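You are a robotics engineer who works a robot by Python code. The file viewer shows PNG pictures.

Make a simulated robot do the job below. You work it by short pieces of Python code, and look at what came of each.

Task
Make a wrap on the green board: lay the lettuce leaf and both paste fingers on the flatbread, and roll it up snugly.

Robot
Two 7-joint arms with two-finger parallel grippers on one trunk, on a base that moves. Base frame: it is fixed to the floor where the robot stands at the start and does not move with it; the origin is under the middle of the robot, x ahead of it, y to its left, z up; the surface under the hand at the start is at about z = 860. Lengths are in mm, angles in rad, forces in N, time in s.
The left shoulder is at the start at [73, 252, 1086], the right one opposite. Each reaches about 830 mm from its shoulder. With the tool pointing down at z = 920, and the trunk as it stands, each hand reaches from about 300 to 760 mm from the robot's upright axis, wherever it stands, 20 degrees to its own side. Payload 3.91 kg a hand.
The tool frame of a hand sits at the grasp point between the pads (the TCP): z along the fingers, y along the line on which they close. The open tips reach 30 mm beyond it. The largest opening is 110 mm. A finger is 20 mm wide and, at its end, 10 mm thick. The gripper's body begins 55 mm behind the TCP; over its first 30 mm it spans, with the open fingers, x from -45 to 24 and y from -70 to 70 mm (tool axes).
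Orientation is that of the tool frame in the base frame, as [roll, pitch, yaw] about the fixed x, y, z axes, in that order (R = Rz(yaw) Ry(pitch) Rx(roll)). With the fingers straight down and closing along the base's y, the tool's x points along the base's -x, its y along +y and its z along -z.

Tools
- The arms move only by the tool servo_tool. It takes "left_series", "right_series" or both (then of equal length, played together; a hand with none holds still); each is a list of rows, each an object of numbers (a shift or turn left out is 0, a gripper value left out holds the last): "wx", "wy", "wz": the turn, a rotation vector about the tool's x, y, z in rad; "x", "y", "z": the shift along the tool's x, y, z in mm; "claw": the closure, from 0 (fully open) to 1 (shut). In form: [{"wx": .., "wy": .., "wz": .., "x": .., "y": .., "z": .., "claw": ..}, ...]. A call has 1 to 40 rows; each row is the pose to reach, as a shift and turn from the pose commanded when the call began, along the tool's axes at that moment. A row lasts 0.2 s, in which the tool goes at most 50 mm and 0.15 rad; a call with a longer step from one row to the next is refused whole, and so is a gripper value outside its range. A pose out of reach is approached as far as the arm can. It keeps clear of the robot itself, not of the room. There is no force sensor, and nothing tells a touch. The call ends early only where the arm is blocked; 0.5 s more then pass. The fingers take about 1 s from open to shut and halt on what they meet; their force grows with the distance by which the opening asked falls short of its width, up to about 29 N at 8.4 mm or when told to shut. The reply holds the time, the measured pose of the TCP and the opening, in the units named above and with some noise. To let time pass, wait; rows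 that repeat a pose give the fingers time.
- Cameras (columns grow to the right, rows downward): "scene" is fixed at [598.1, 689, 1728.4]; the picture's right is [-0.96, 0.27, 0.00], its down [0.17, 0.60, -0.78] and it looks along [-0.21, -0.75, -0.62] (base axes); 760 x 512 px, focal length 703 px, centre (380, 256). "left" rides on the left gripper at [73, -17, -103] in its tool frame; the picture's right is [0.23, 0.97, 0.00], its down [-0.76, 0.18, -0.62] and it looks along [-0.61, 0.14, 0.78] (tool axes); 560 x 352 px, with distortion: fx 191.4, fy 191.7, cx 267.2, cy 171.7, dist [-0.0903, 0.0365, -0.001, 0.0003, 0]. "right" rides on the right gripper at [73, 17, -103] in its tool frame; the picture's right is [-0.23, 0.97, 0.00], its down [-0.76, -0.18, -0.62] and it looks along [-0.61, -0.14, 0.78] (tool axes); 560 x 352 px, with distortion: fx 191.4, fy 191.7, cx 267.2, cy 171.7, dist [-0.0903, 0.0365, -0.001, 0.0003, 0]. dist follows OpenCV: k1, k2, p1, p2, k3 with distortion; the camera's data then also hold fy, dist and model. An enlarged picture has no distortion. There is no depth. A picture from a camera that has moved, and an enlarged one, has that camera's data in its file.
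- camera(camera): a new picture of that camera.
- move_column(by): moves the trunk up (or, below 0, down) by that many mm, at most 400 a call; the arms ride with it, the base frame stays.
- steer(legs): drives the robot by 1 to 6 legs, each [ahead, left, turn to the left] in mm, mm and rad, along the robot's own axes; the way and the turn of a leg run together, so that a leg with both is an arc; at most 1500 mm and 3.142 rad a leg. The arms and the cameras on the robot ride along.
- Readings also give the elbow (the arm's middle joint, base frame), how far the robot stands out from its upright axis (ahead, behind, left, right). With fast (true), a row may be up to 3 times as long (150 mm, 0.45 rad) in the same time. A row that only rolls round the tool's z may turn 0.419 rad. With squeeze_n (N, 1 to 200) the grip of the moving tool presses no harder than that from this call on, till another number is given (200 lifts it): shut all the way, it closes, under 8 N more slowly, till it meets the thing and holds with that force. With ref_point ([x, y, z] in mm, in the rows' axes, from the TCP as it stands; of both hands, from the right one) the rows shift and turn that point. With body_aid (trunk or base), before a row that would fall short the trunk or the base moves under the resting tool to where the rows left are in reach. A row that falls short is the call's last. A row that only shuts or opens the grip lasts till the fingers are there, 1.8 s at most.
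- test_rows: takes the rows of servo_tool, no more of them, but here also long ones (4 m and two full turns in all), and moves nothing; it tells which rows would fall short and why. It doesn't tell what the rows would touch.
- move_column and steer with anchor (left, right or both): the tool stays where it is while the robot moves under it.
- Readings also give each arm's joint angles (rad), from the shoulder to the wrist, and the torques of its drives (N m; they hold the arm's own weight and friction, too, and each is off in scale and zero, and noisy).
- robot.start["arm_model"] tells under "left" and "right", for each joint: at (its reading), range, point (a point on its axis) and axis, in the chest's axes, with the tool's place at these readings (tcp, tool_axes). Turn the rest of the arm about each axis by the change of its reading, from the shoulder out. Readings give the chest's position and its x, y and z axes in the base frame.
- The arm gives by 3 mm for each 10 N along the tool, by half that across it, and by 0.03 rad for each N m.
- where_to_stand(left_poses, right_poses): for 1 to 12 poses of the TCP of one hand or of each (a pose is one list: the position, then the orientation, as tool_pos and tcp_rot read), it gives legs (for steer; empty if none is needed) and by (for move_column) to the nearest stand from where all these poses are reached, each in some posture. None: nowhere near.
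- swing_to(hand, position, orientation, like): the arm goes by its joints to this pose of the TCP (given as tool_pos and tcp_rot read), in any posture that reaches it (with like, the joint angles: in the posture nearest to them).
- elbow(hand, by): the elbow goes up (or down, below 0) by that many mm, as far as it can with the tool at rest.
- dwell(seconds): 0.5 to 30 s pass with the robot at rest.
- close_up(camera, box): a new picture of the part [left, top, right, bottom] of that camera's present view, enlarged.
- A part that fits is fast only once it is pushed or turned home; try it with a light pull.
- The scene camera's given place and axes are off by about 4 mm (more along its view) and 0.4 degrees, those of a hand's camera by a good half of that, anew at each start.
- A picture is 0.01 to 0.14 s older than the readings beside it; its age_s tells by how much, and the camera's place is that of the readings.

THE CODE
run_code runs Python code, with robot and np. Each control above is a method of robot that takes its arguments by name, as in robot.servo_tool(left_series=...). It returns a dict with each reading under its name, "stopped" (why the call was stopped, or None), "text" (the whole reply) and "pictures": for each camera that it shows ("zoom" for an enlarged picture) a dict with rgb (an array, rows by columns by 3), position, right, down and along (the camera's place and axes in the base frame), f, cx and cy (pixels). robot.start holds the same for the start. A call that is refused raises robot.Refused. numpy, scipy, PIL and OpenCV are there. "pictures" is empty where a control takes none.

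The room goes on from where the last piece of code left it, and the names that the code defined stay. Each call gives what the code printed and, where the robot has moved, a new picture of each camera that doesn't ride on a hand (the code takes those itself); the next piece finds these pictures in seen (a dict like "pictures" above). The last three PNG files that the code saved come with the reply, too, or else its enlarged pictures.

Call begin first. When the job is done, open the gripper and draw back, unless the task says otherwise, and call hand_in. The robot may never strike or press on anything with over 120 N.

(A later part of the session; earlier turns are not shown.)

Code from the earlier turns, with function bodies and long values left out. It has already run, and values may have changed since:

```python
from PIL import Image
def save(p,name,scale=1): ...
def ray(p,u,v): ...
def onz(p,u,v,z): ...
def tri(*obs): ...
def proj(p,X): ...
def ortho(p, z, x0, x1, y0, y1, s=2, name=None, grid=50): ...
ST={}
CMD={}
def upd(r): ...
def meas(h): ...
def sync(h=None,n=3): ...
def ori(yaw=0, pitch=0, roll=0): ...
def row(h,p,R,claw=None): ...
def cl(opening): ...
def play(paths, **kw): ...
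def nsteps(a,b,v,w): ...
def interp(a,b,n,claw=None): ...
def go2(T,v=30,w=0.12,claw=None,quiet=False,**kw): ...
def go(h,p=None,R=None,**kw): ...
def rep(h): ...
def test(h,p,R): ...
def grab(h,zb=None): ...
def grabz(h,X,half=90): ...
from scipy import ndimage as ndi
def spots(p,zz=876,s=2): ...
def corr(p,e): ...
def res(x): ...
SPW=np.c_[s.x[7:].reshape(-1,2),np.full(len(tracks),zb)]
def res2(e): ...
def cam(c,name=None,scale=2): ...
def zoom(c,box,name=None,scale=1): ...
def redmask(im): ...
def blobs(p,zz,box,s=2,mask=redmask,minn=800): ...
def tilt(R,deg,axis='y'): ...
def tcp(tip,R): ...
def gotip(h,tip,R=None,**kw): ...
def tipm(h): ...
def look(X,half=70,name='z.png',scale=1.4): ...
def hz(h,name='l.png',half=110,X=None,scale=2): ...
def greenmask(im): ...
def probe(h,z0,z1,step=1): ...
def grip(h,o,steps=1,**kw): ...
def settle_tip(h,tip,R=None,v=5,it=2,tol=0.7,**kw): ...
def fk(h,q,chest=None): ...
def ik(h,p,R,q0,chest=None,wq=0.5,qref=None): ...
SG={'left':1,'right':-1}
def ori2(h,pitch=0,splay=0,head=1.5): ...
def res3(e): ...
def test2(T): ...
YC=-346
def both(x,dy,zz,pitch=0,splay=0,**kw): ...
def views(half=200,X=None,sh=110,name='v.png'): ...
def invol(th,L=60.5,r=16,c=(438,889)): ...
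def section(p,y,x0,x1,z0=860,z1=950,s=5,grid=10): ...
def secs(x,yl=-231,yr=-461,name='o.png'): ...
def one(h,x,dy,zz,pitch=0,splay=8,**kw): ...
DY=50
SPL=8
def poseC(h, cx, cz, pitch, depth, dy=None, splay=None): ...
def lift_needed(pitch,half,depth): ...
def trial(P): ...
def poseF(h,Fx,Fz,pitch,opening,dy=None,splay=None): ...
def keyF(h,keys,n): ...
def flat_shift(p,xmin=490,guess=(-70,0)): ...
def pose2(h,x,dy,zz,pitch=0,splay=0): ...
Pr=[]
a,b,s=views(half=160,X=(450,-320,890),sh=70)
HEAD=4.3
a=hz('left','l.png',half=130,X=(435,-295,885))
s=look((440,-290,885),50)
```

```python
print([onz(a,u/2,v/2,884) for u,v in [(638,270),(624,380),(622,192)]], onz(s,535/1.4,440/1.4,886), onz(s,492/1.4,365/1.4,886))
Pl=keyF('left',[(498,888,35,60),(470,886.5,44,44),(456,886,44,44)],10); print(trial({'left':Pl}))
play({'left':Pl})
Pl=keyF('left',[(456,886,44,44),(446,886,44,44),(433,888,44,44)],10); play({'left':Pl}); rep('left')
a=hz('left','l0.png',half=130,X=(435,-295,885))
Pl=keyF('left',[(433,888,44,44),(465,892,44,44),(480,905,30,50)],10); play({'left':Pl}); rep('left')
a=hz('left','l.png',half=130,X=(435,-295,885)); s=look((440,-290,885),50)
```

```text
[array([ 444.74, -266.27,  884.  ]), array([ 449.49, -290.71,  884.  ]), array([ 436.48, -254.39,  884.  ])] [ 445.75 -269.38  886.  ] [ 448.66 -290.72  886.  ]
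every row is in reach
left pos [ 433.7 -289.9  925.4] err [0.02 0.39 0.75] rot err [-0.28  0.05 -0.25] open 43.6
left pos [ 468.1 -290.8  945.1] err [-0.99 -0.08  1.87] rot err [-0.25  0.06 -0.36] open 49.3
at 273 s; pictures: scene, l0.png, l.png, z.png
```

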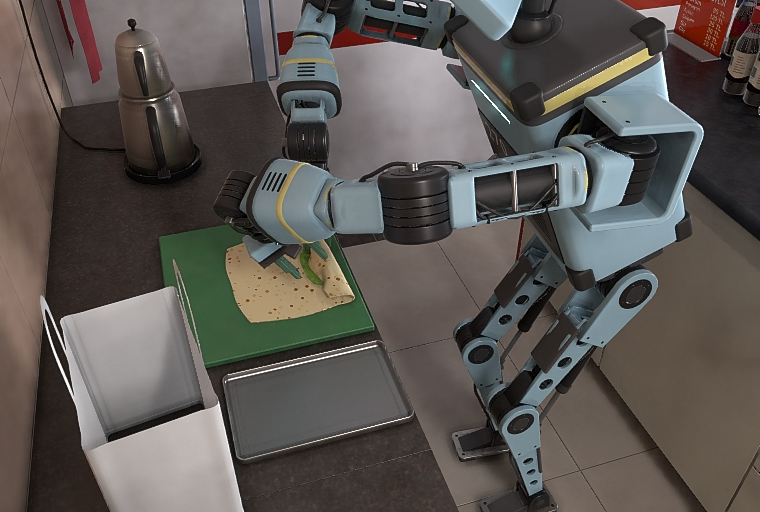

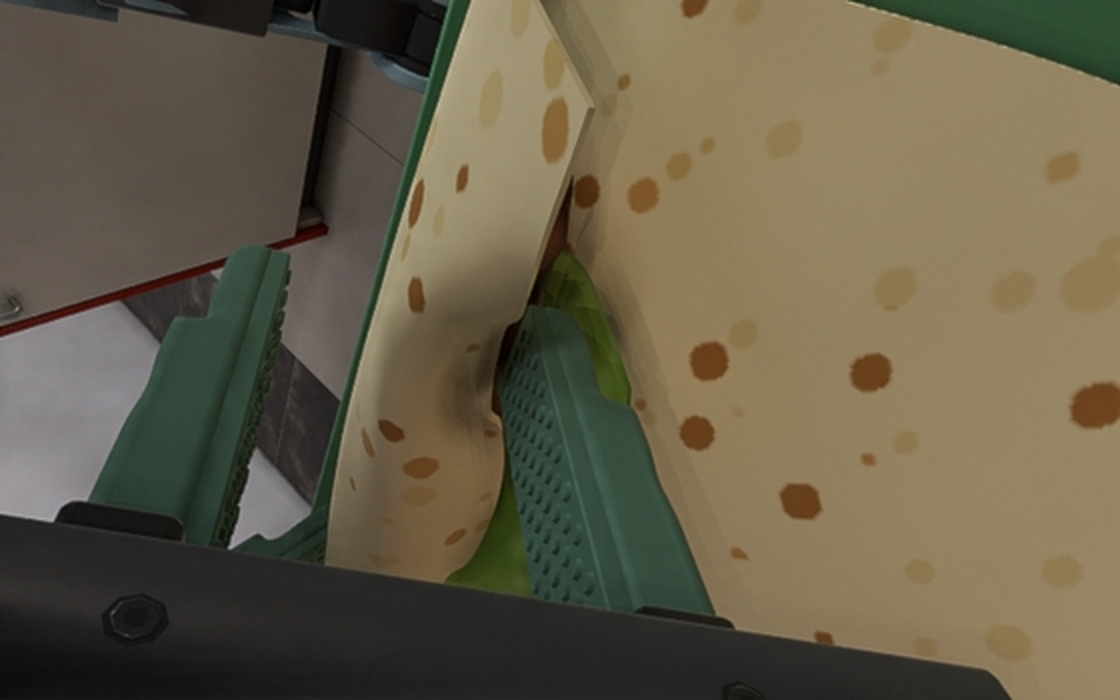

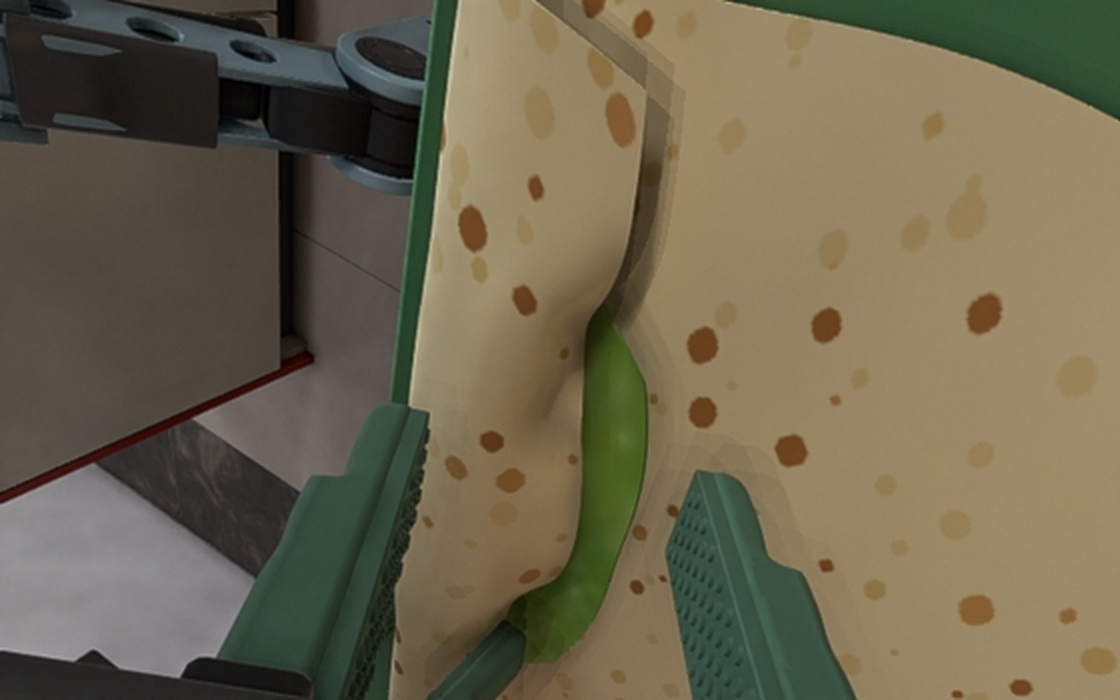

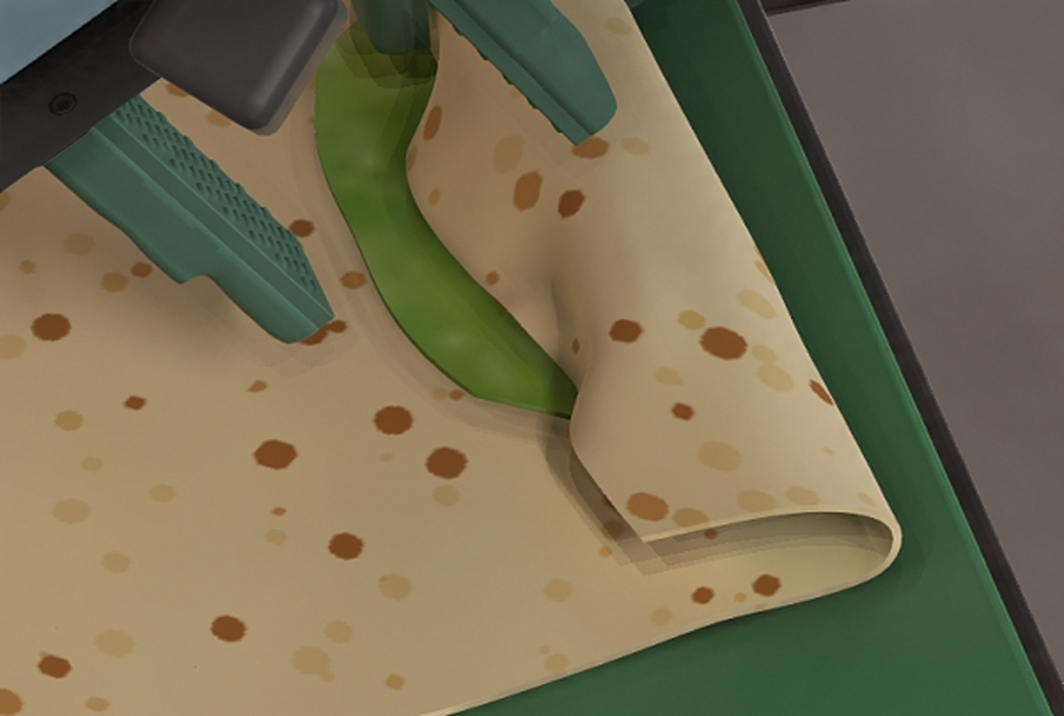

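```python
one('left',420,50,915,0,v=8,w=0.07,claw=cl(54))
one('left',420,50,877.5,0,v=3)
a=hz('left','l0.png',half=130,X=(420,-295,885))
grip('left',38,4,squeeze_n=4)
go('left',claw=cl(18)); upd(robot.dwell(seconds=0.5))
a,b,s=views(half=130,X=(435,-310,890),sh=60)
```

```text
left pos [ 416.2 -291.2  944.8] err [0.27 0.64 0.09] rot err [ 0.04 -0.09  0.02] open 54.4
left pos [ 416.  -294.   907.3] err [ 0.07 -2.16  0.09] rot err [-0.02  0.03  0.  ] open 54.4
left pos [ 415.7 -294.1  907.4] err [-0.23 -2.26  0.19] rot err [-0.02 -0.04  0.01] open 36.1
left pos [ 415.8 -293.6  906.9] err [-0.13 -1.76 -0.31] rot err [-0.02 -0.04  0.01] open 30.8
at 281 s; pictures: scene, l0.png, v.png, z.png
```

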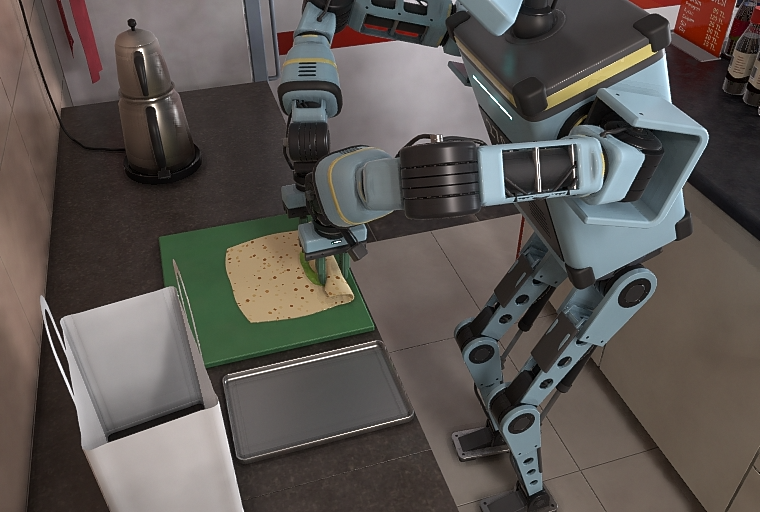

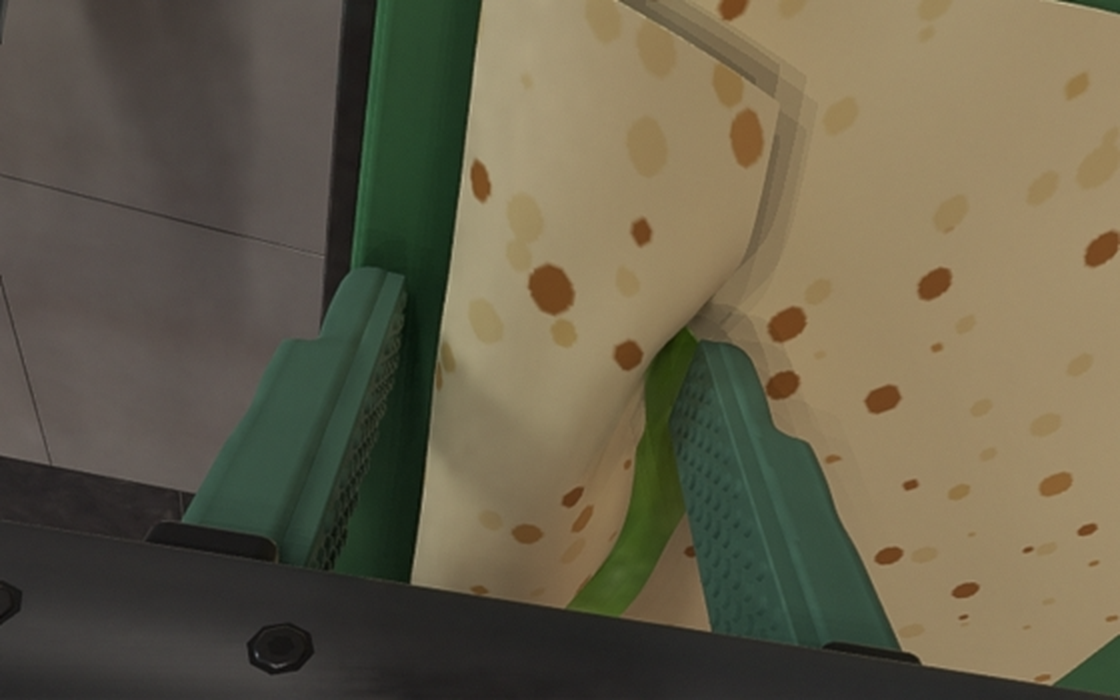

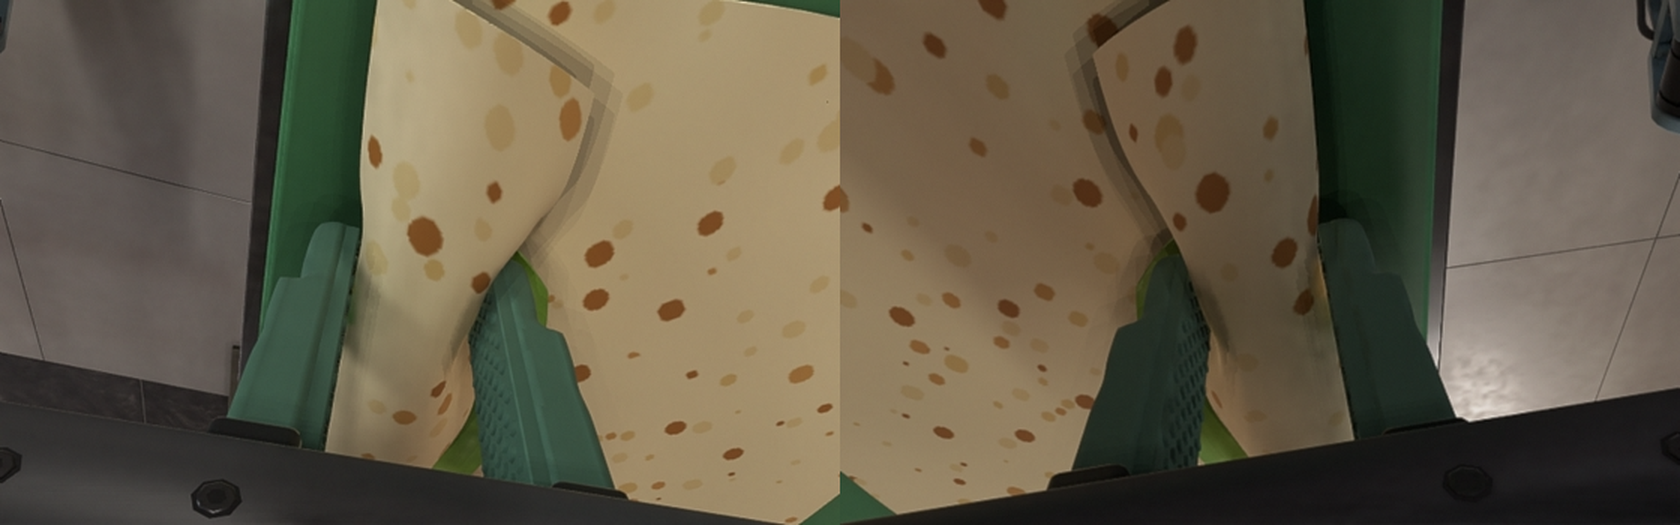

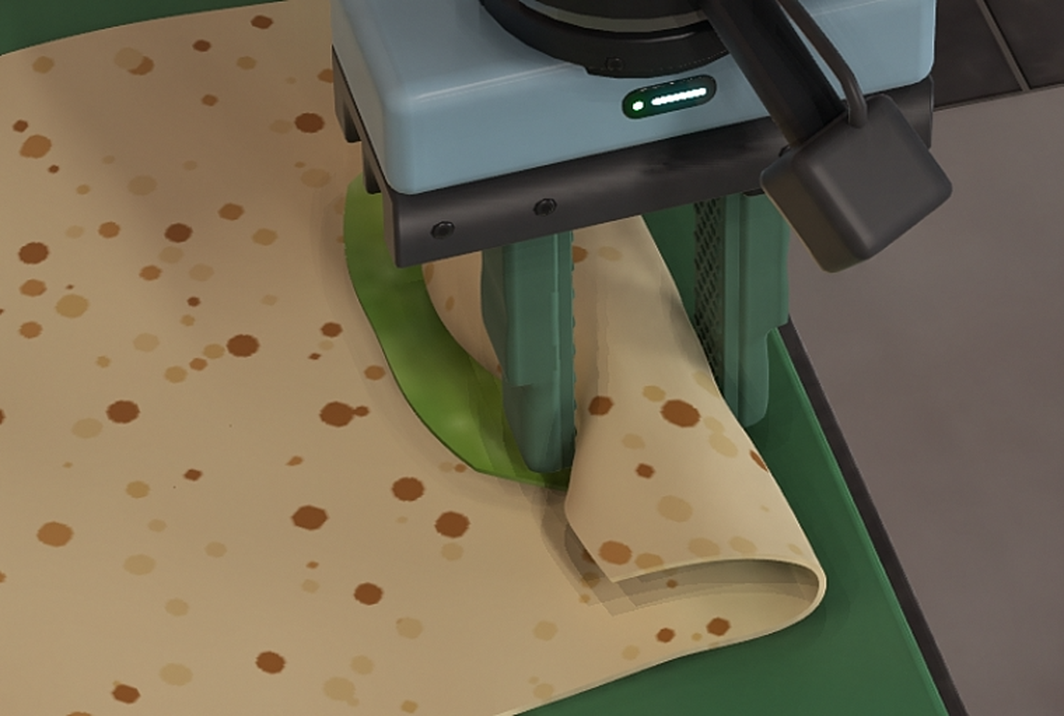

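```python
def poseR(h,Rx,Rz,pitch,opening,dy=None,splay=None,claw=None):
    # Rx,Rz: inner tip edge of the rear finger
    p=np.radians(pitch); o=opening/2
    return (*pose2(h,Rx+o*np.cos(p),DY if dy is None else dy,Rz-o*np.sin(p),pitch,SPL if splay is None else splay),cl(opening) if claw is None else claw)
def keyR(keys,n,hs=('left','right'),dx={'left':0,'right':0}):
    K=np.array(keys,float); t=np.linspace(0,len(K)-1,n+1)[1:]; P={h:[] for h in hs}
    for u in t:
        k=[np.interp(u,np.arange(len(K)),K[:,j]) for j in range(K.shape[1])]
        for h in hs: P[h].append(poseR(h,k[0]+dx[h],*k[1:]))
    return P
grip(['left','right'],44,2)
P=keyR([(398,878,0,44,50,8),(398,884,-8,44,54,6),(398,883,-18,46,58,4),(399,880,-25,46,58,4)],12)
print(trial(P)); play(P)
DY=58;SPL=4
a,b,s=views(half=130,X=(435,-310,890),sh=60)
for h in SG: rep(h)
```

```text
left pos [ 415.8 -293.6  906.9] err [-0.13 -1.76 -0.31] rot err [-0.02 -0.04  0.01] open 43.3
right pos [ 423.7 -400.   907.9] err [-0.06  0.16 -0.71] rot err [ 0.25 -2.12 -0.  ] open 43.7
every row is in reach
left pos [ 403.4 -287.2  916.5] err [ 0.68 -0.34 -0.34] rot err [-0.21 -0.03 -0.3 ] open 45.8
right pos [ 411.8 -406.6  915. ] err [ 0.05  0.44 -1.84] rot err [ 0.4  -1.7   0.19] open 44.9
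at 285 s; pictures: scene, v.png, z.png
```

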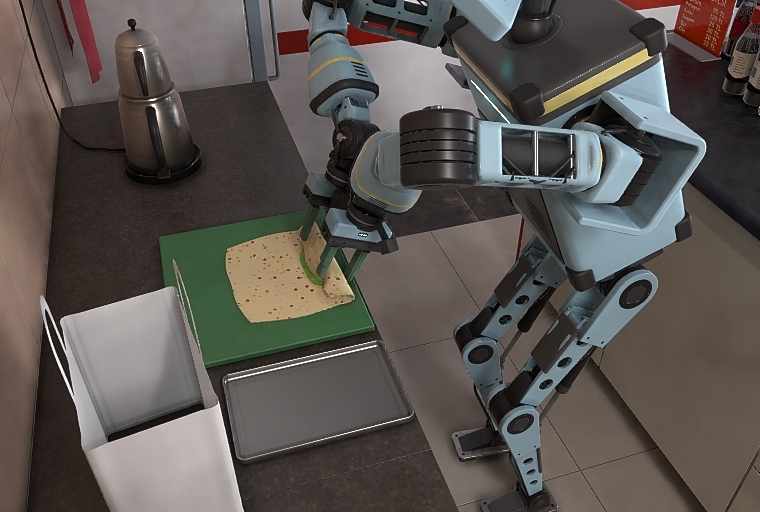

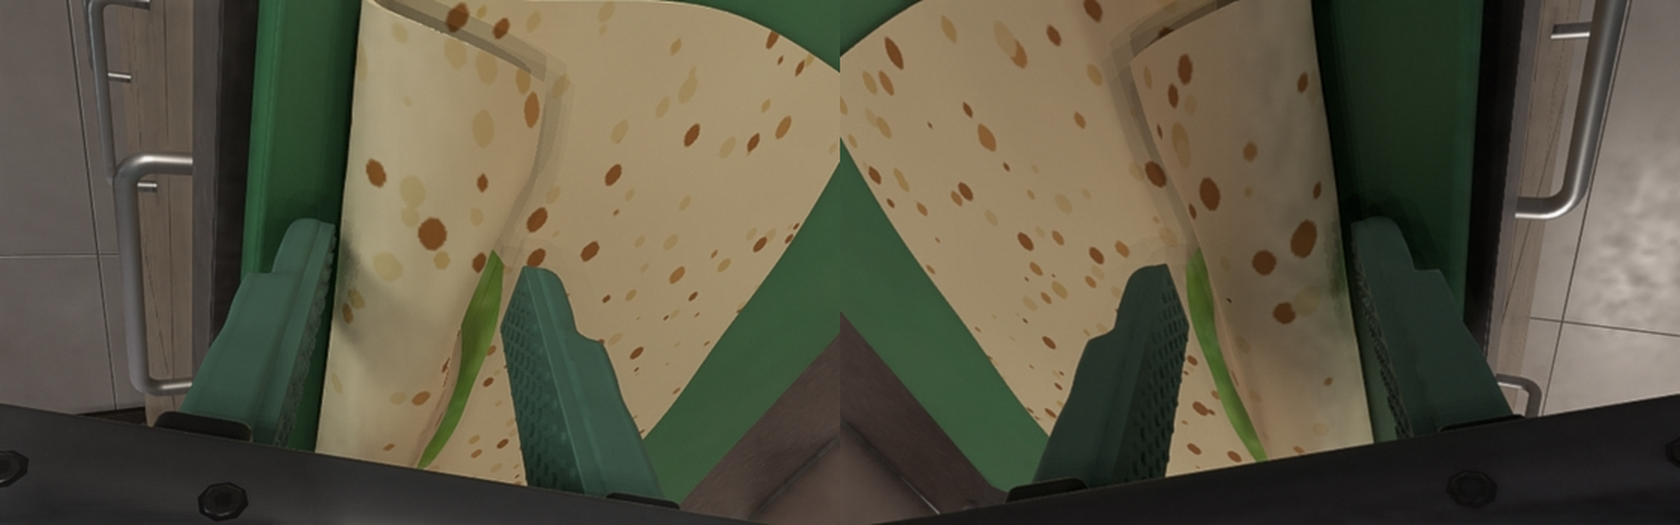

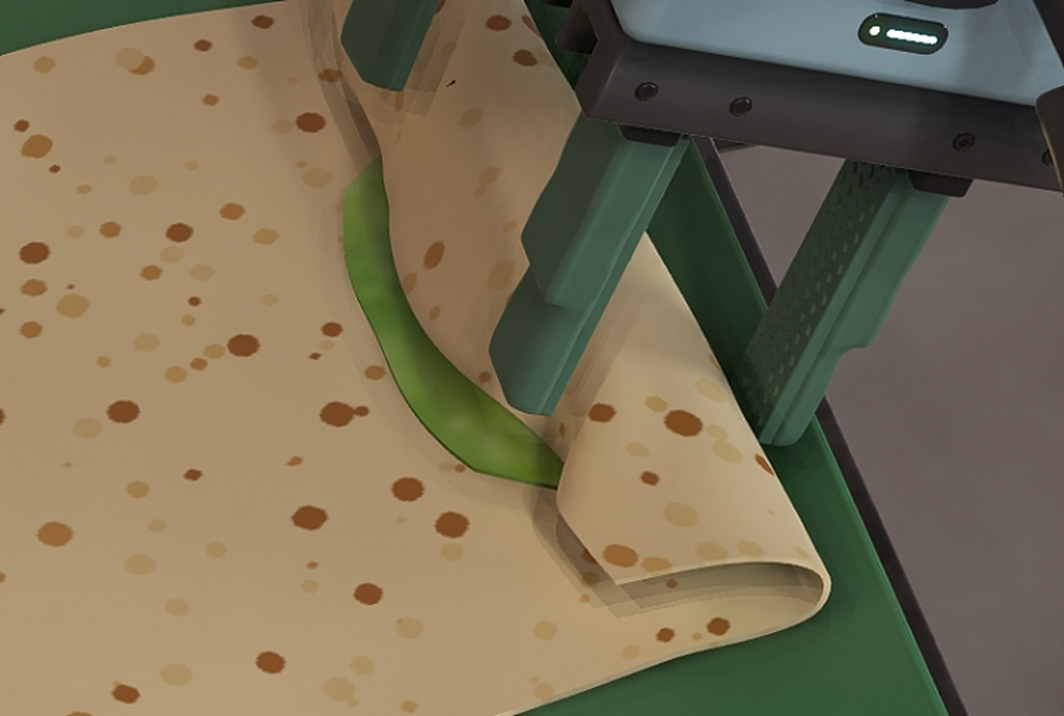

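```python
def resync_rot(h,dp=(0,0,0)):
    CMD[h]=(CMD[h][0]+np.array(dp,float),meas(h)[1])
resync_rot('right',(0.3,0.4,-1.0))
play(keyR([(399,880,-25,46),(405.5,880,-25,33)],5),squeeze_n=4)
def pinch(cx,cz,pitch,depth,o=18):
    play({h:[(*poseC(h,cx,cz,pitch,depth),cl(o))]*4 for h in SG}); upd(robot.dwell(seconds=0.5))
    for h in SG: rep(h)
pinch(420,886.5,-25,0.5)
def stroke(cx,cz,p0,p1,depth,r,half,floor,n=16,rise=0):
    P={h:[] for h in SG}
    for t in np.linspace(0,1,n+1)[1:]:
        pt=p0+(p1-p0)*t; p=np.radians(pt)
        z_=max(cz+rise*t,floor+(half+9)*np.sin(p)+(depth+0.7)*np.cos(p)) if pt>0 else cz+rise*t
        x_=cx+r*np.radians(pt-p0)-0.7*(z_-cz-rise*t)
        for h in SG: P[h].append((*poseC(h,x_,z_,pt,depth),None))
    return P,x_,z_
P,cx,cz=stroke(420,886.5,-25,33,0.5,14,15.5,876.5,rise=1.5); print(cx,cz,trial(P))
play(P)
for h in SG: rep(h)
a,b,s=views(half=130,X=(445,-310,890),sh=60)
```

```text
left pos [ 402.4 -287.2  914.5] err [-0.68 -0.34  1.33] rot err [-0.21 -0.03 -0.3 ] open 28.7
right pos [ 411.7 -406.5  912.4] err [-0.42  0.54 -0.77] rot err [-0.02 -0.54  0.09] open 24.1
432.17703079861207 890.8500610394027 every row is in reach
left pos [ 443.6 -285.1  917.7] err [-0.04 -0.41  2.17] rot err [-0.12 -0.21 -0.21] open 19.8
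right pos [ 453.8 -405.3  915.9] err [ 1.12 -0.44  0.37] rot err [-0.07 -0.43 -0.38] open 25.4
at 295 s; pictures: scene, v.png, z.png
```

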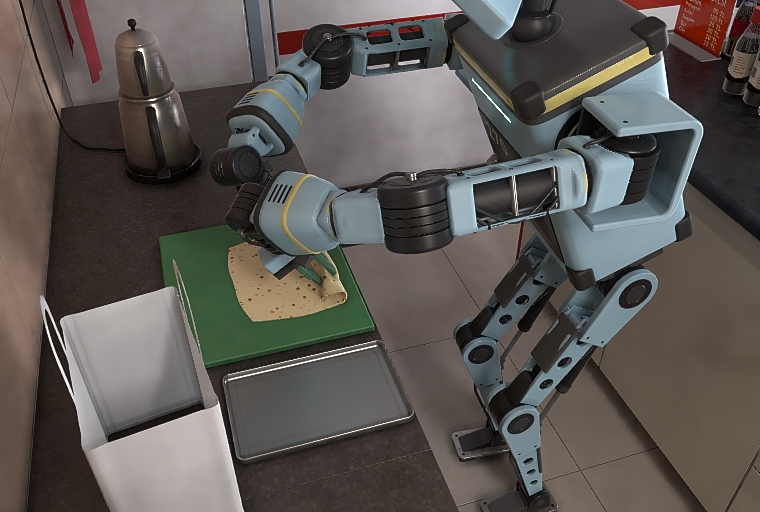

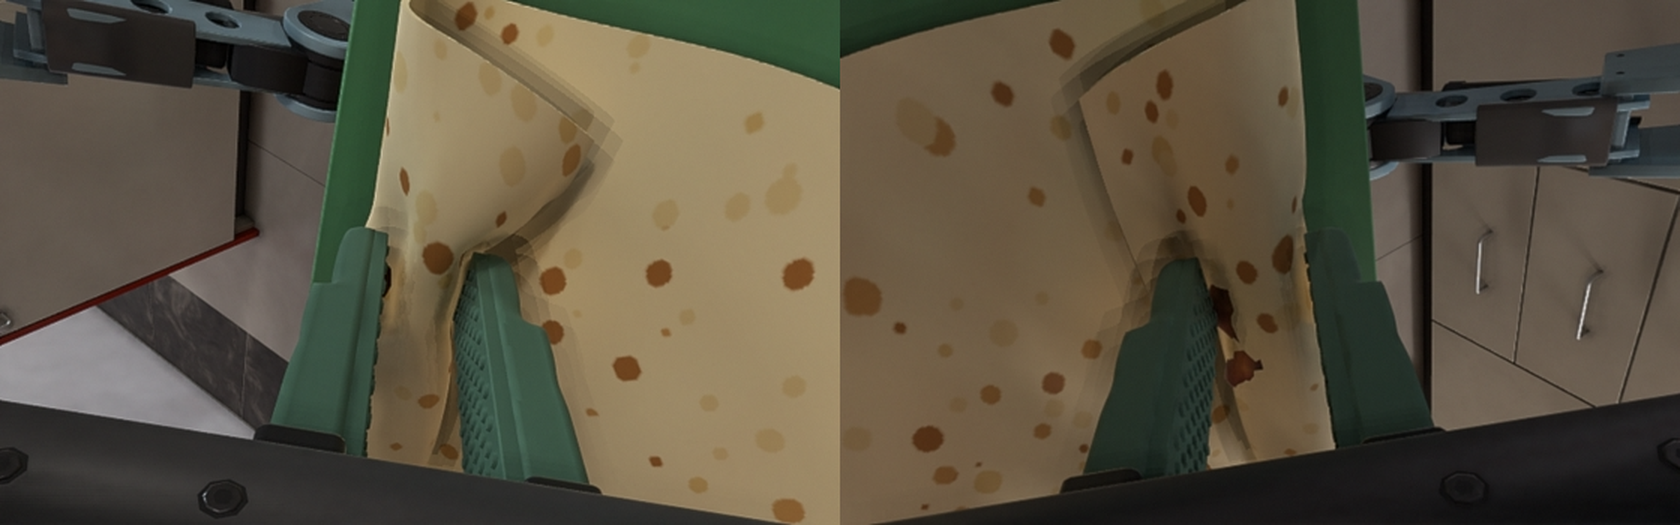

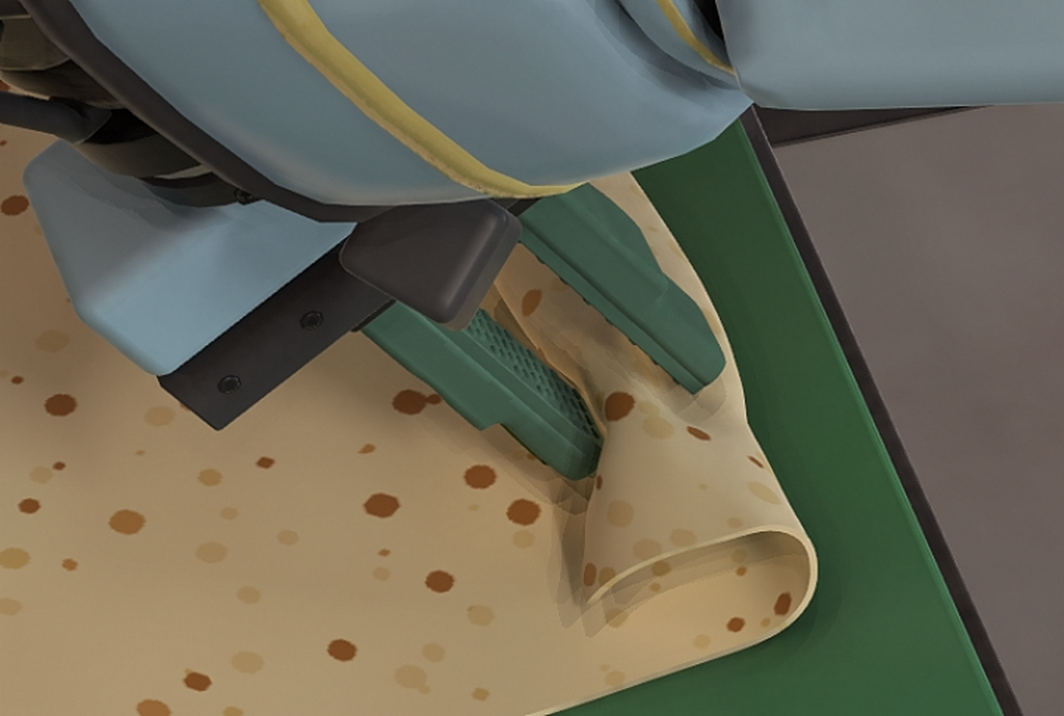

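```python
a=hz('left','l.png',half=60,X=(432,-305,888)); b=hz('right','r.png',half=60,X=(440,-390,888)); s=look((435,-295,888),32)
print(flat_shift(look((500,-330,880),100,None)))
```

```text
(8, array([-78.4,  -1.2]), np.float64(0.45))
at 295 s; pictures: l.png, r.png, z.png
```

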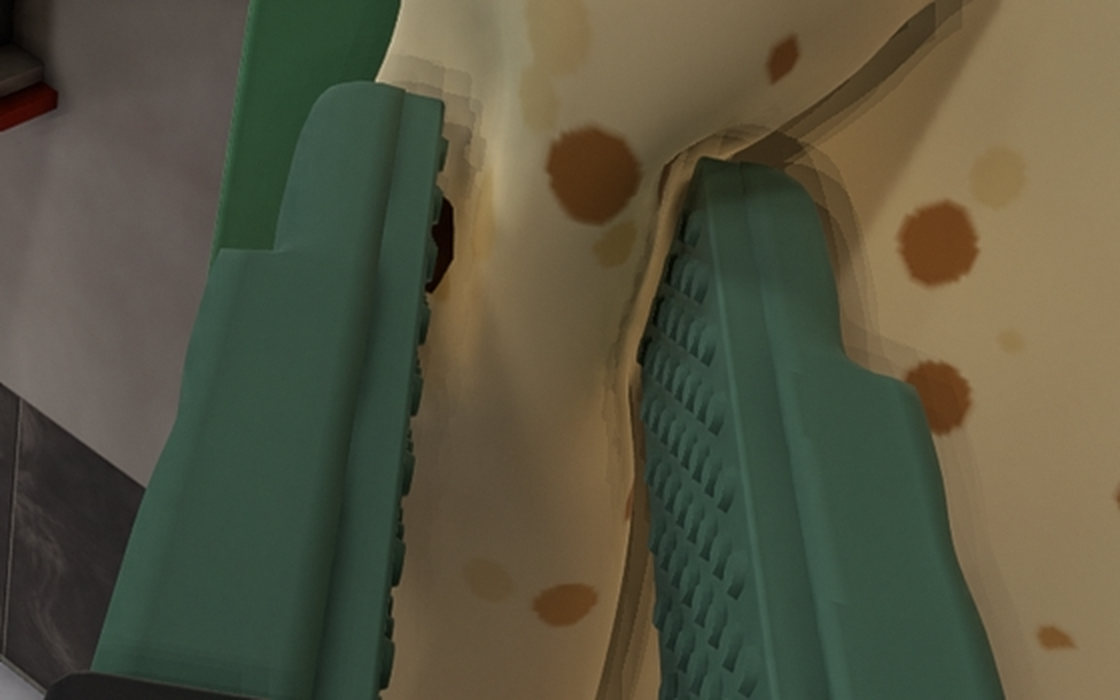

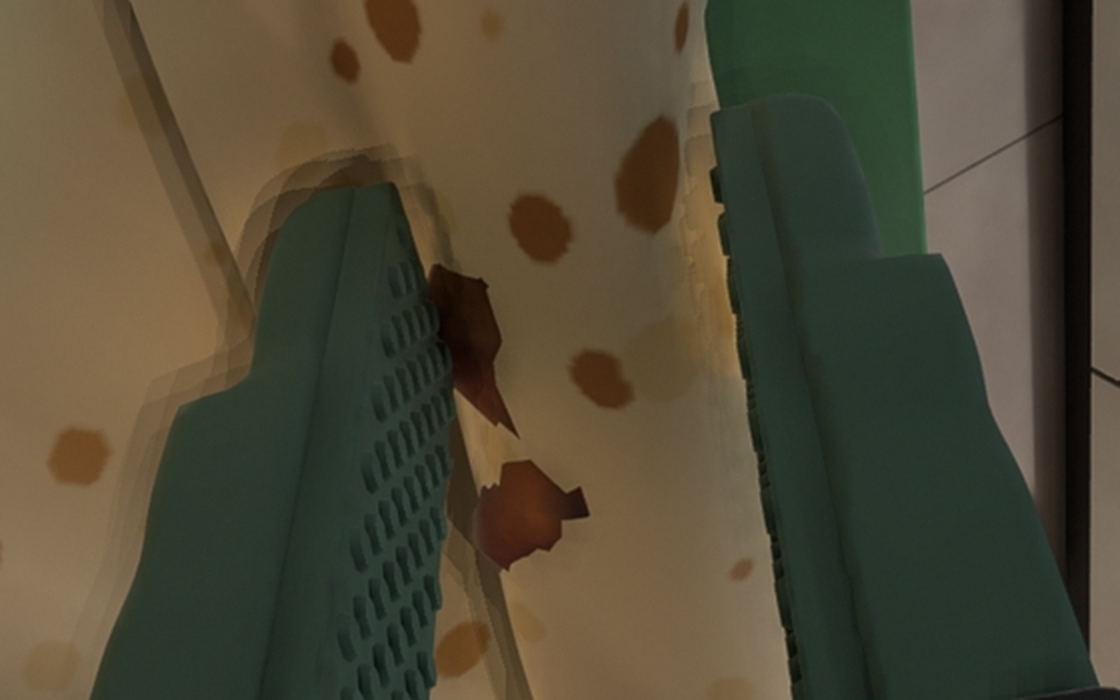

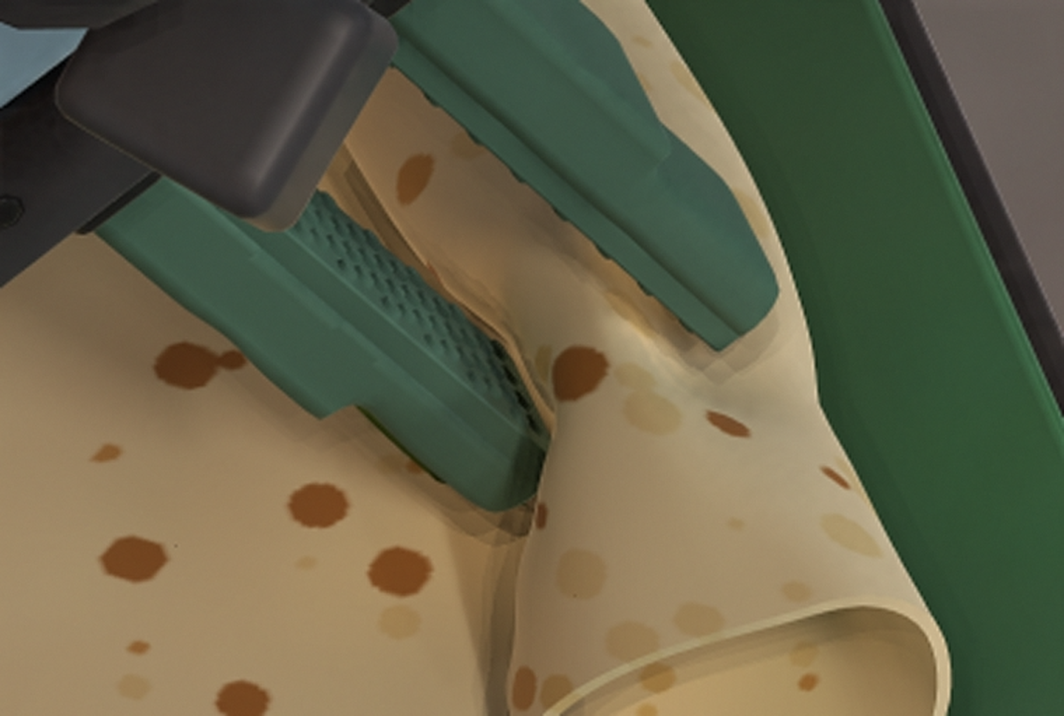

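```python
Pb={h:[] for h in SG}
for t in np.linspace(0,1,15)[1:]:
    pt=33-55*t
    for h in SG:
        x_=432.2-(16 if h=='left' else 21)*t; z_=max(886.5,890.8-4.3*t*2.5)
        Pb[h].append((*poseC(h,x_,z_,pt,0.5),None))
play(Pb)
for h in SG: rep(h)
grip(['left','right'],46,3)
both(412,62,915,-15,4,v=5,quiet=True)
both(430,75,935,0,4,v=8,claw=cl(80),squeeze_n=30)
a,b,s=views(half=170,X=(450,-330,890),sh=80)
print(flat_shift(s),flat_shift(a),flat_shift(b))
Image.fromarray(np.hstack([ortho(p,886,370,500,-480,-210,3,grid=20) for p in (a,b)])).save('o.png')
```

```text
left pos [ 400.9 -287.1  919.3] err [ 0.21 -0.35  5.52] rot err [-0.62 -0.53 -0.29] open 18.9
right pos [ 404.5 -408.5  913.5] err [-0.23 -1.57 -0.28] rot err [-0.25 -0.24  0.02] open 25.0
left pos [ 400.  -286.6  915.6] err [-0.69  0.15  1.82] rot err [-0.35 -0.17 -0.43] open 45.4
right pos [ 404.7 -408.5  913.3] err [-0.03 -1.57 -0.48] rot err [-0.36 -0.25  0.08] open 45.8
left pos [ 424.9 -269.2  965.6] err [ 0.7  -0.29  0.67] rot err [-0.13  0.02 -0.17] open 79.9
right pos [ 436.1 -423.5  964.9] err [ 0.3  -0.41 -0.03] rot err [-0.04 -0.15 -0.14] open 79.6
(14, array([-77.8,  -3.4]), np.float64(1.44)) (12, array([-76.5,  -3.9]), np.float64(1.61)) (8, array([-77.6,  -0.4]), np.float64(1.79))
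at 303 s; pictures: scene, v.png, z.png, o.png
```

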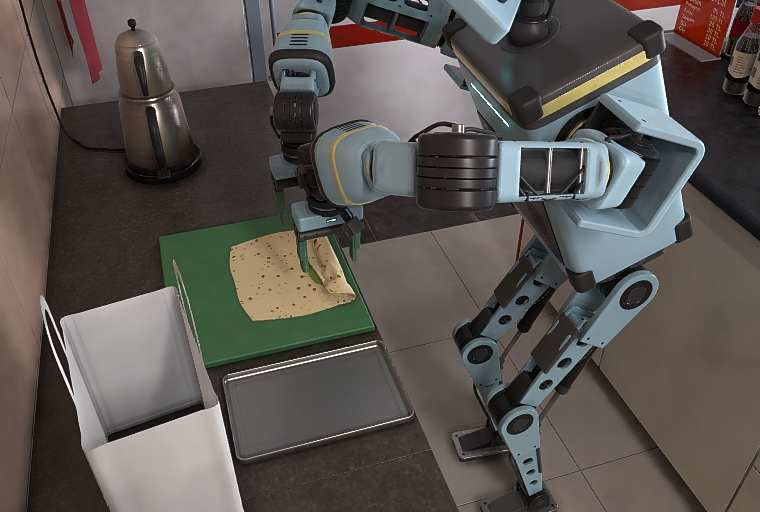

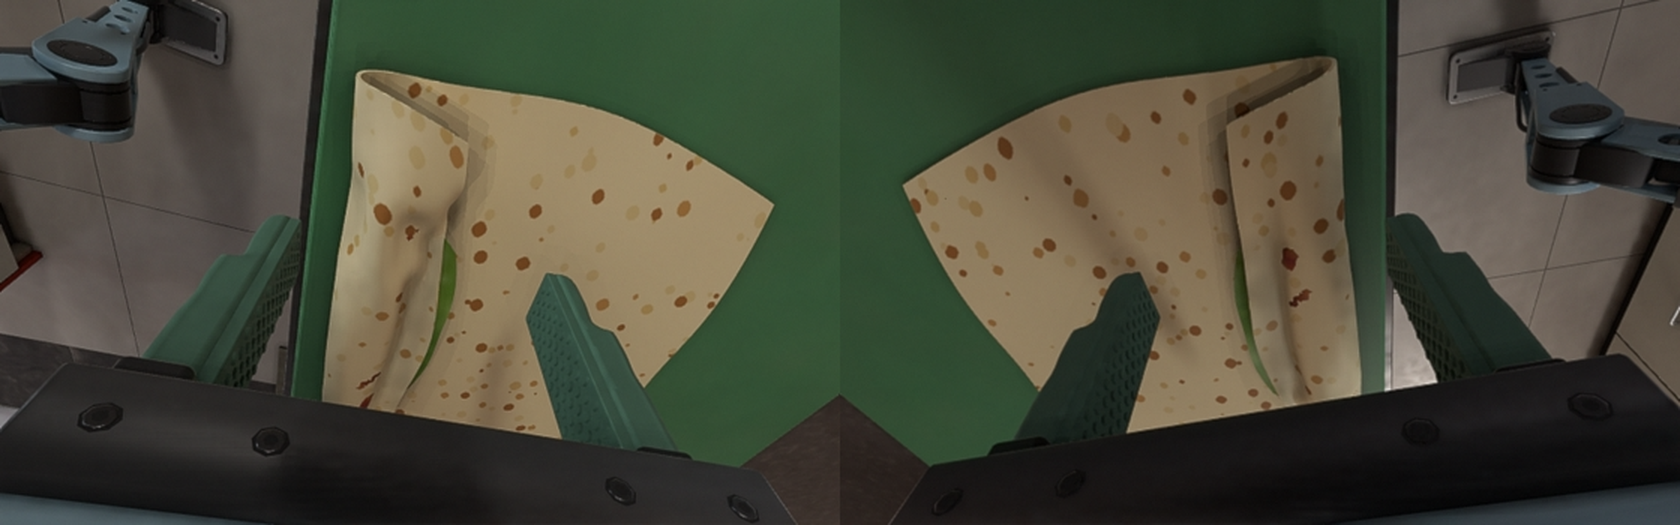

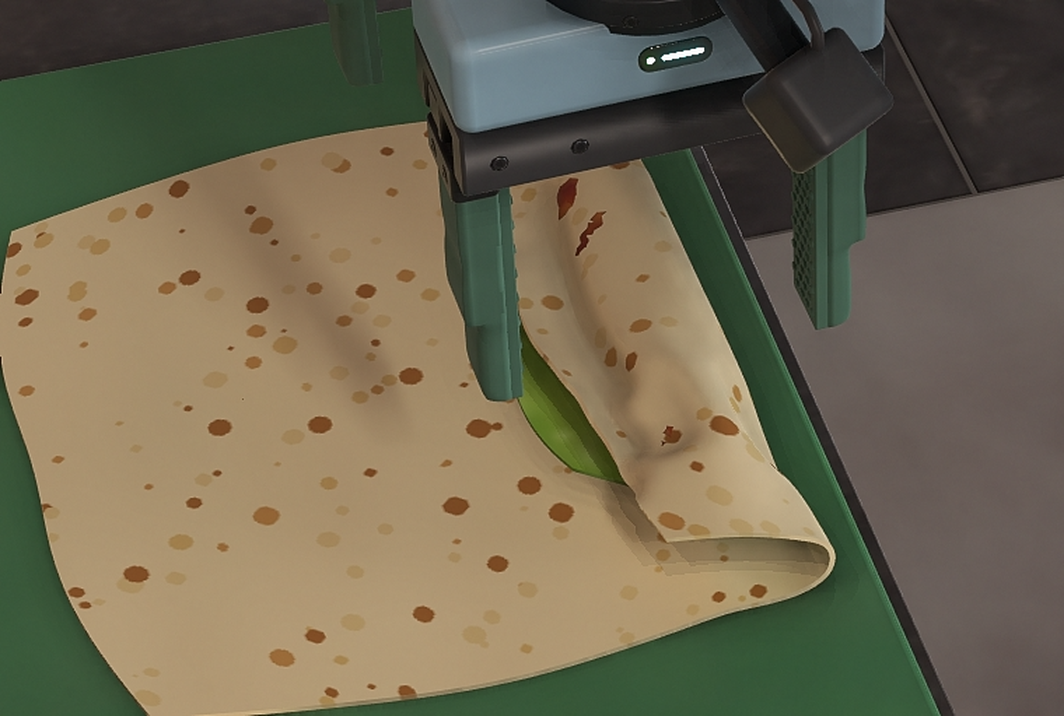

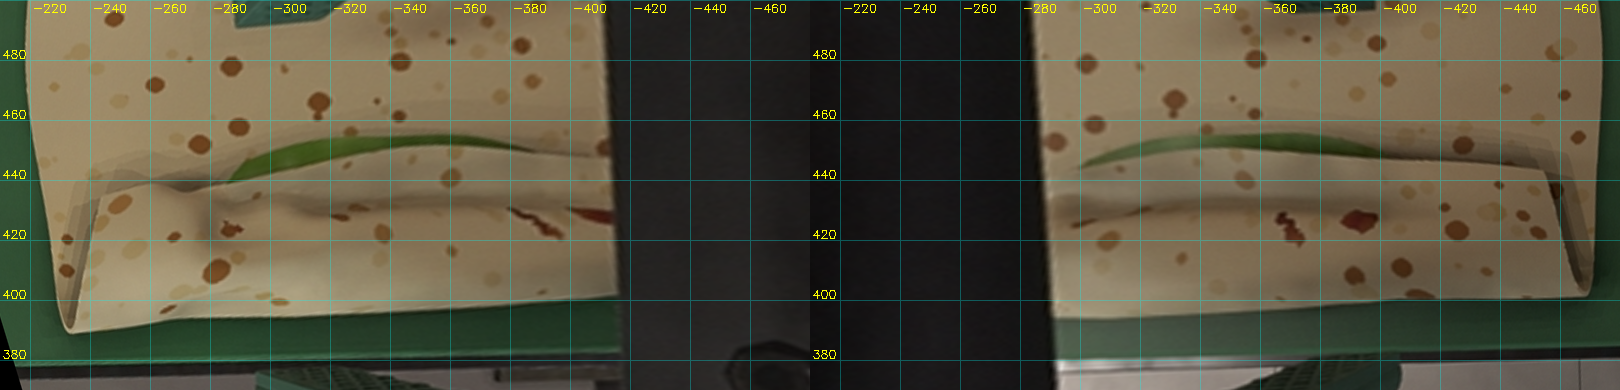

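```python
a0=hz('left',None,half=90,X=(425,-295,886)); b0=hz('right',None,half=90,X=(430,-400,886))
HEAD=3.0
both(490,70,915,35,4,v=10,w=0.07,claw=cl(80))
a=hz('left',None,half=90,X=(428,-295,886)); b=hz('right',None,half=90,X=(432,-400,886))
im=np.vstack([np.hstack([a0['rgb'],b0['rgb']]),np.hstack([a['rgb'],b['rgb']])]); Image.fromarray(im).resize((1680,1056),Image.LANCZOS).save('v.png')
```

```text
left pos [ 503.5 -273.9  940. ] err [ 0.14 -0.89  0.49] rot err [-0.25  0.3  -0.15] open 79.9
right pos [ 510.4 -417.3  940.6] err [-0.52 -0.11  1.09] rot err [ 0.05 -0.31  0.13] open 79.6
at 306 s; pictures: scene, v.png
```

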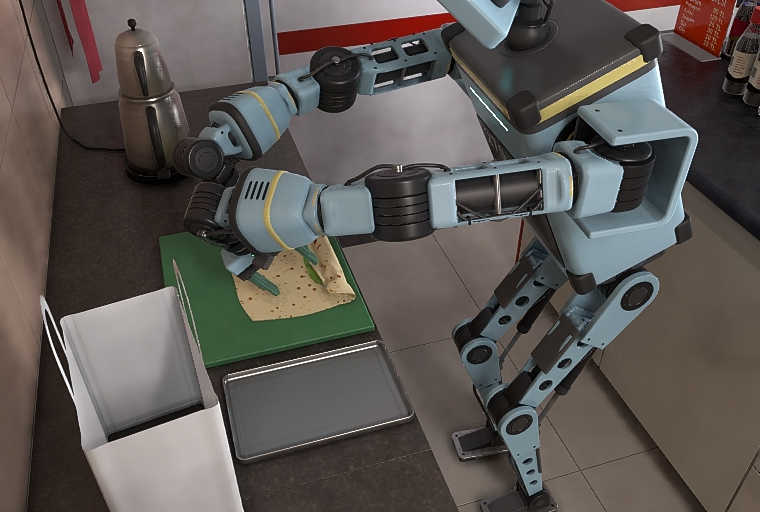

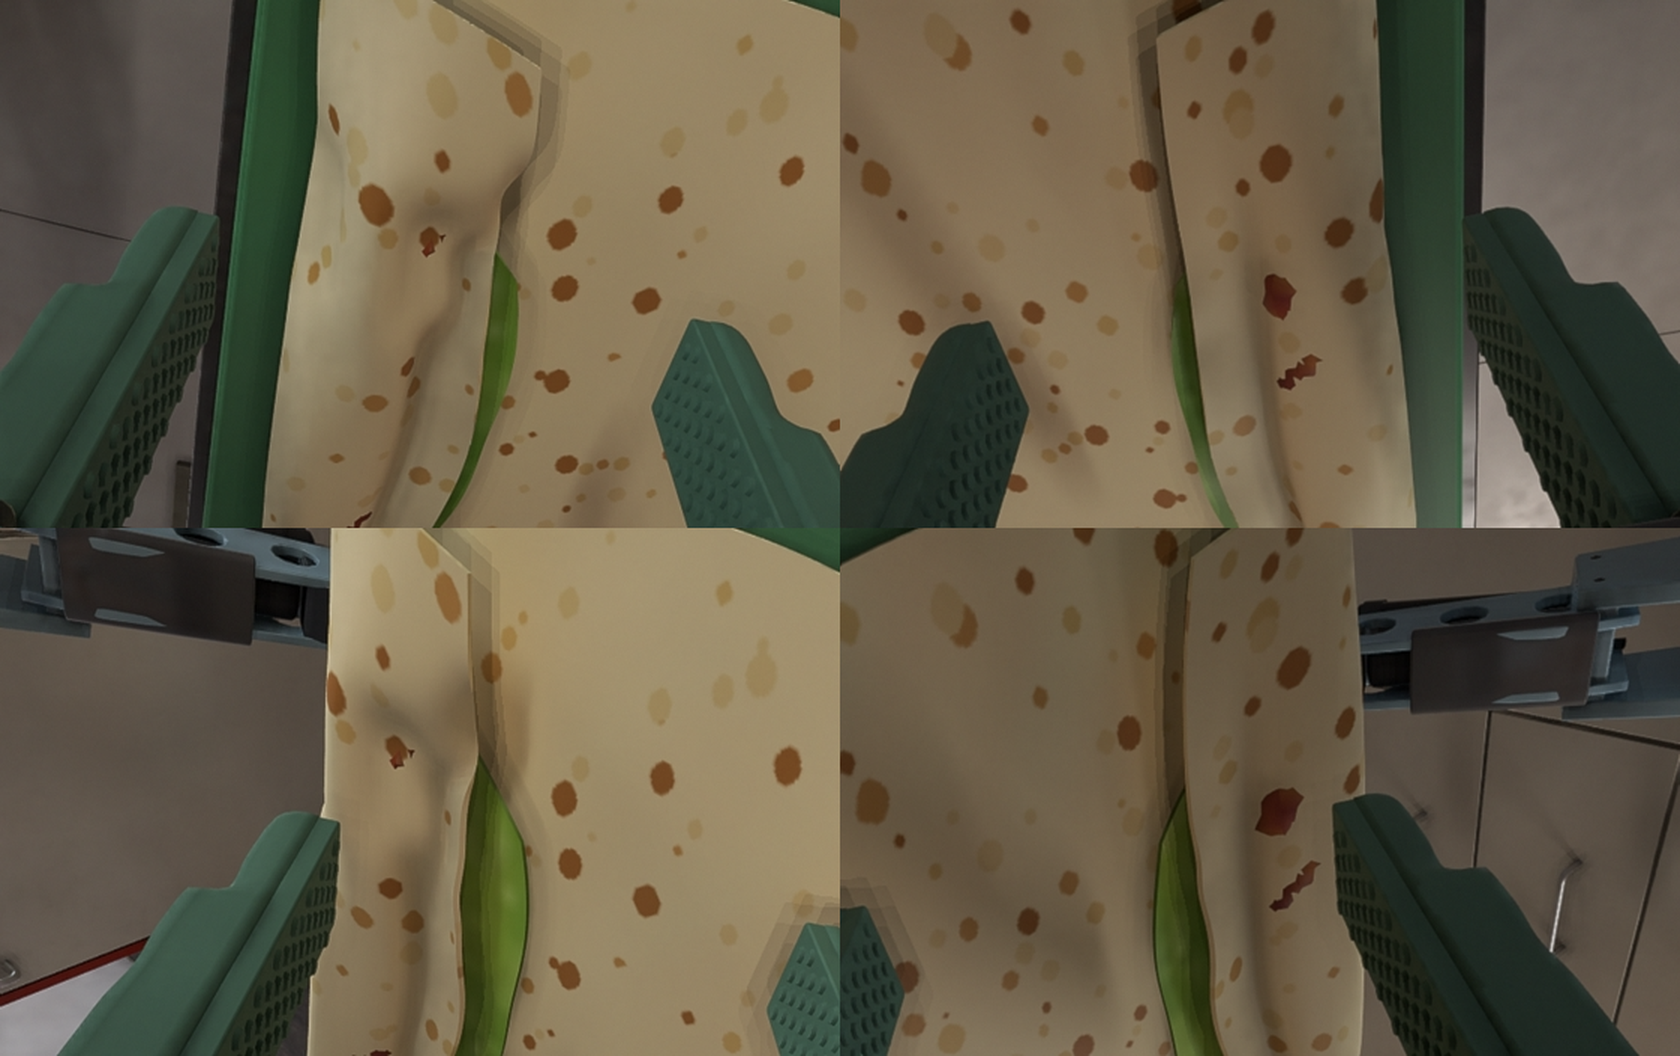

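```python
def T2(pA,pB,uA,uB,offA=(0,0),offB=(0,0),sc=1.5): return tri((pA,(uA[0]-offA[0])/sc,(uA[1]-offA[1])/sc),(pB,(uB[0]-offB[0])/sc,(uB[1]-offB[1])/sc))
for n,u1,u2 in [('corner',(540,66),(468,573)),('edge spot',(466,285),(447,818)),('poke',(430,246),(398,758)),('s',(408,367),(390,888)),('s',(414,386),(413,922)),('s',(375,403),(362,917)),('s',(420,475),(432,1029)),('s',(442,161),(383,657)),('big',(376,205),(336,692)),('flat',(565,288),(570,863))]:
    print('L',n,T2(a0,a,u1,u2,(0,0),(0,528)))
for n,u1,u2 in [('poke',(1279,296),(1279,811)),('zig',(1299,372),(1295,886)),('tail',(1244,425),(1236,968)),('s',(1276,163),(1294,667)),('s',(1243,187),(1253,706)),('s',(1339,232),(1345,722)),('s',(1194,109),(1219,632)),('tail',(1227,240),(1224,772)),('corner',(1157,36),(1190,572)),('flat',(1033,312),(1028,921)),('flat',(971,301),(968,929))]:
    print('R',n,T2(b0,b,u1,u2,(840,0),(840,528)))
```

```text
L corner (array([ 433.5, -241.9,  892.6]), [0.4, 0.4])
L edge spot (array([ 435. , -294.8,  888.4]), [0.1, 0.1])
L poke (array([ 423.4, -284.2,  894.1]), [0.1, 0.1])
L s (array([ 426.9, -316.9,  895.5]), [0.1, 0.1])
L s (array([ 430.8, -327.2,  889.6]), [0.2, 0.2])
L s (array([ 421.4, -328.1,  898.3]), [0.1, 0.1])
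L s (array([ 441.2, -360. ,  887.1]), [0.0, 0.0])
L s (array([ 420.1, -262.8,  898.3]), [0.0, 0.0])
L big (array([ 409.5, -274.8,  900.1]), [0.2, 0.2])
L flat (array([ 461.8, -296.3,  874.8]), [0.0, 0.0])
R poke (array([ 426. , -394.8,  888.5]), [0.8, 0.8])
R zig (array([ 423.5, -373.2,  890.4]), [0.8, 0.8])
R tail (array([ 440. , -353. ,  883.8]), [0.9, 0.9])
R s (array([ 423. , -428.5,  892.1]), [0.6, 0.6])
R s (array([ 430.7, -422. ,  886.8]), [0.6, 0.6])
R s (array([ 411.5, -412.9,  896. ]), [0.7, 0.7])
R s (array([ 438.3, -440. ,  886.4]), [0.4, 0.4])
R tail (array([ 436.3, -407.5,  881.7]), [0.7, 0.7])
R corner (array([ 443.1, -453.4,  884.7]), [0.6, 0.6])
R flat (array([ 490.4, -390. ,  871. ]), [0.7, 0.7])
R flat (array([ 505.2, -395.9,  871.1]), [0.6, 0.6])
at 306 s; pictures: none, as the robot has not moved
```

```python
both(421,55,915,0,4,v=10,w=0.07,claw=cl(2),quiet=True)
both(421,55,903,0,4,v=4,quiet=True)
for zz in (901,899.5,898,896.5,895.5):
    both(421,55,zz,0,4,quiet=True); print(zz,[(tipm(h).round(1),ST[h+'_joint torques'][0],ST[h+'_joint torques'][3]) for h in SG])
a,b,s=views(half=110,X=(425,-310,890),sh=60)
```

```text
901 [(array([ 418. , -291.2,  902.5]), 17.7, -2.47), (array([ 425.1, -401.6,  900.3]), 14.89, -2.87)]
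899.5 [(array([ 417.4, -291.4,  901.6]), 17.46, -2.56), (array([ 425.4, -400.5,  899.5]), 14.53, -2.81)]
898 [(array([ 418. , -291.4,  898.5]), 16.92, -2.02), (array([ 425.7, -401.7,  897.6]), 14.58, -2.62)]
896.5 [(array([ 417.6, -291. ,  897.4]), 16.55, -1.45), (array([ 425.4, -401.7,  897.2]), 14.24, -2.46)]
895.5 [(array([ 417.8, -290.4,  896.6]), 16.67, -1.86), (array([ 423.9, -402.1,  897.3]), 14.38, -2.61)]
at 312 s; pictures: scene, v.png, z.png
```

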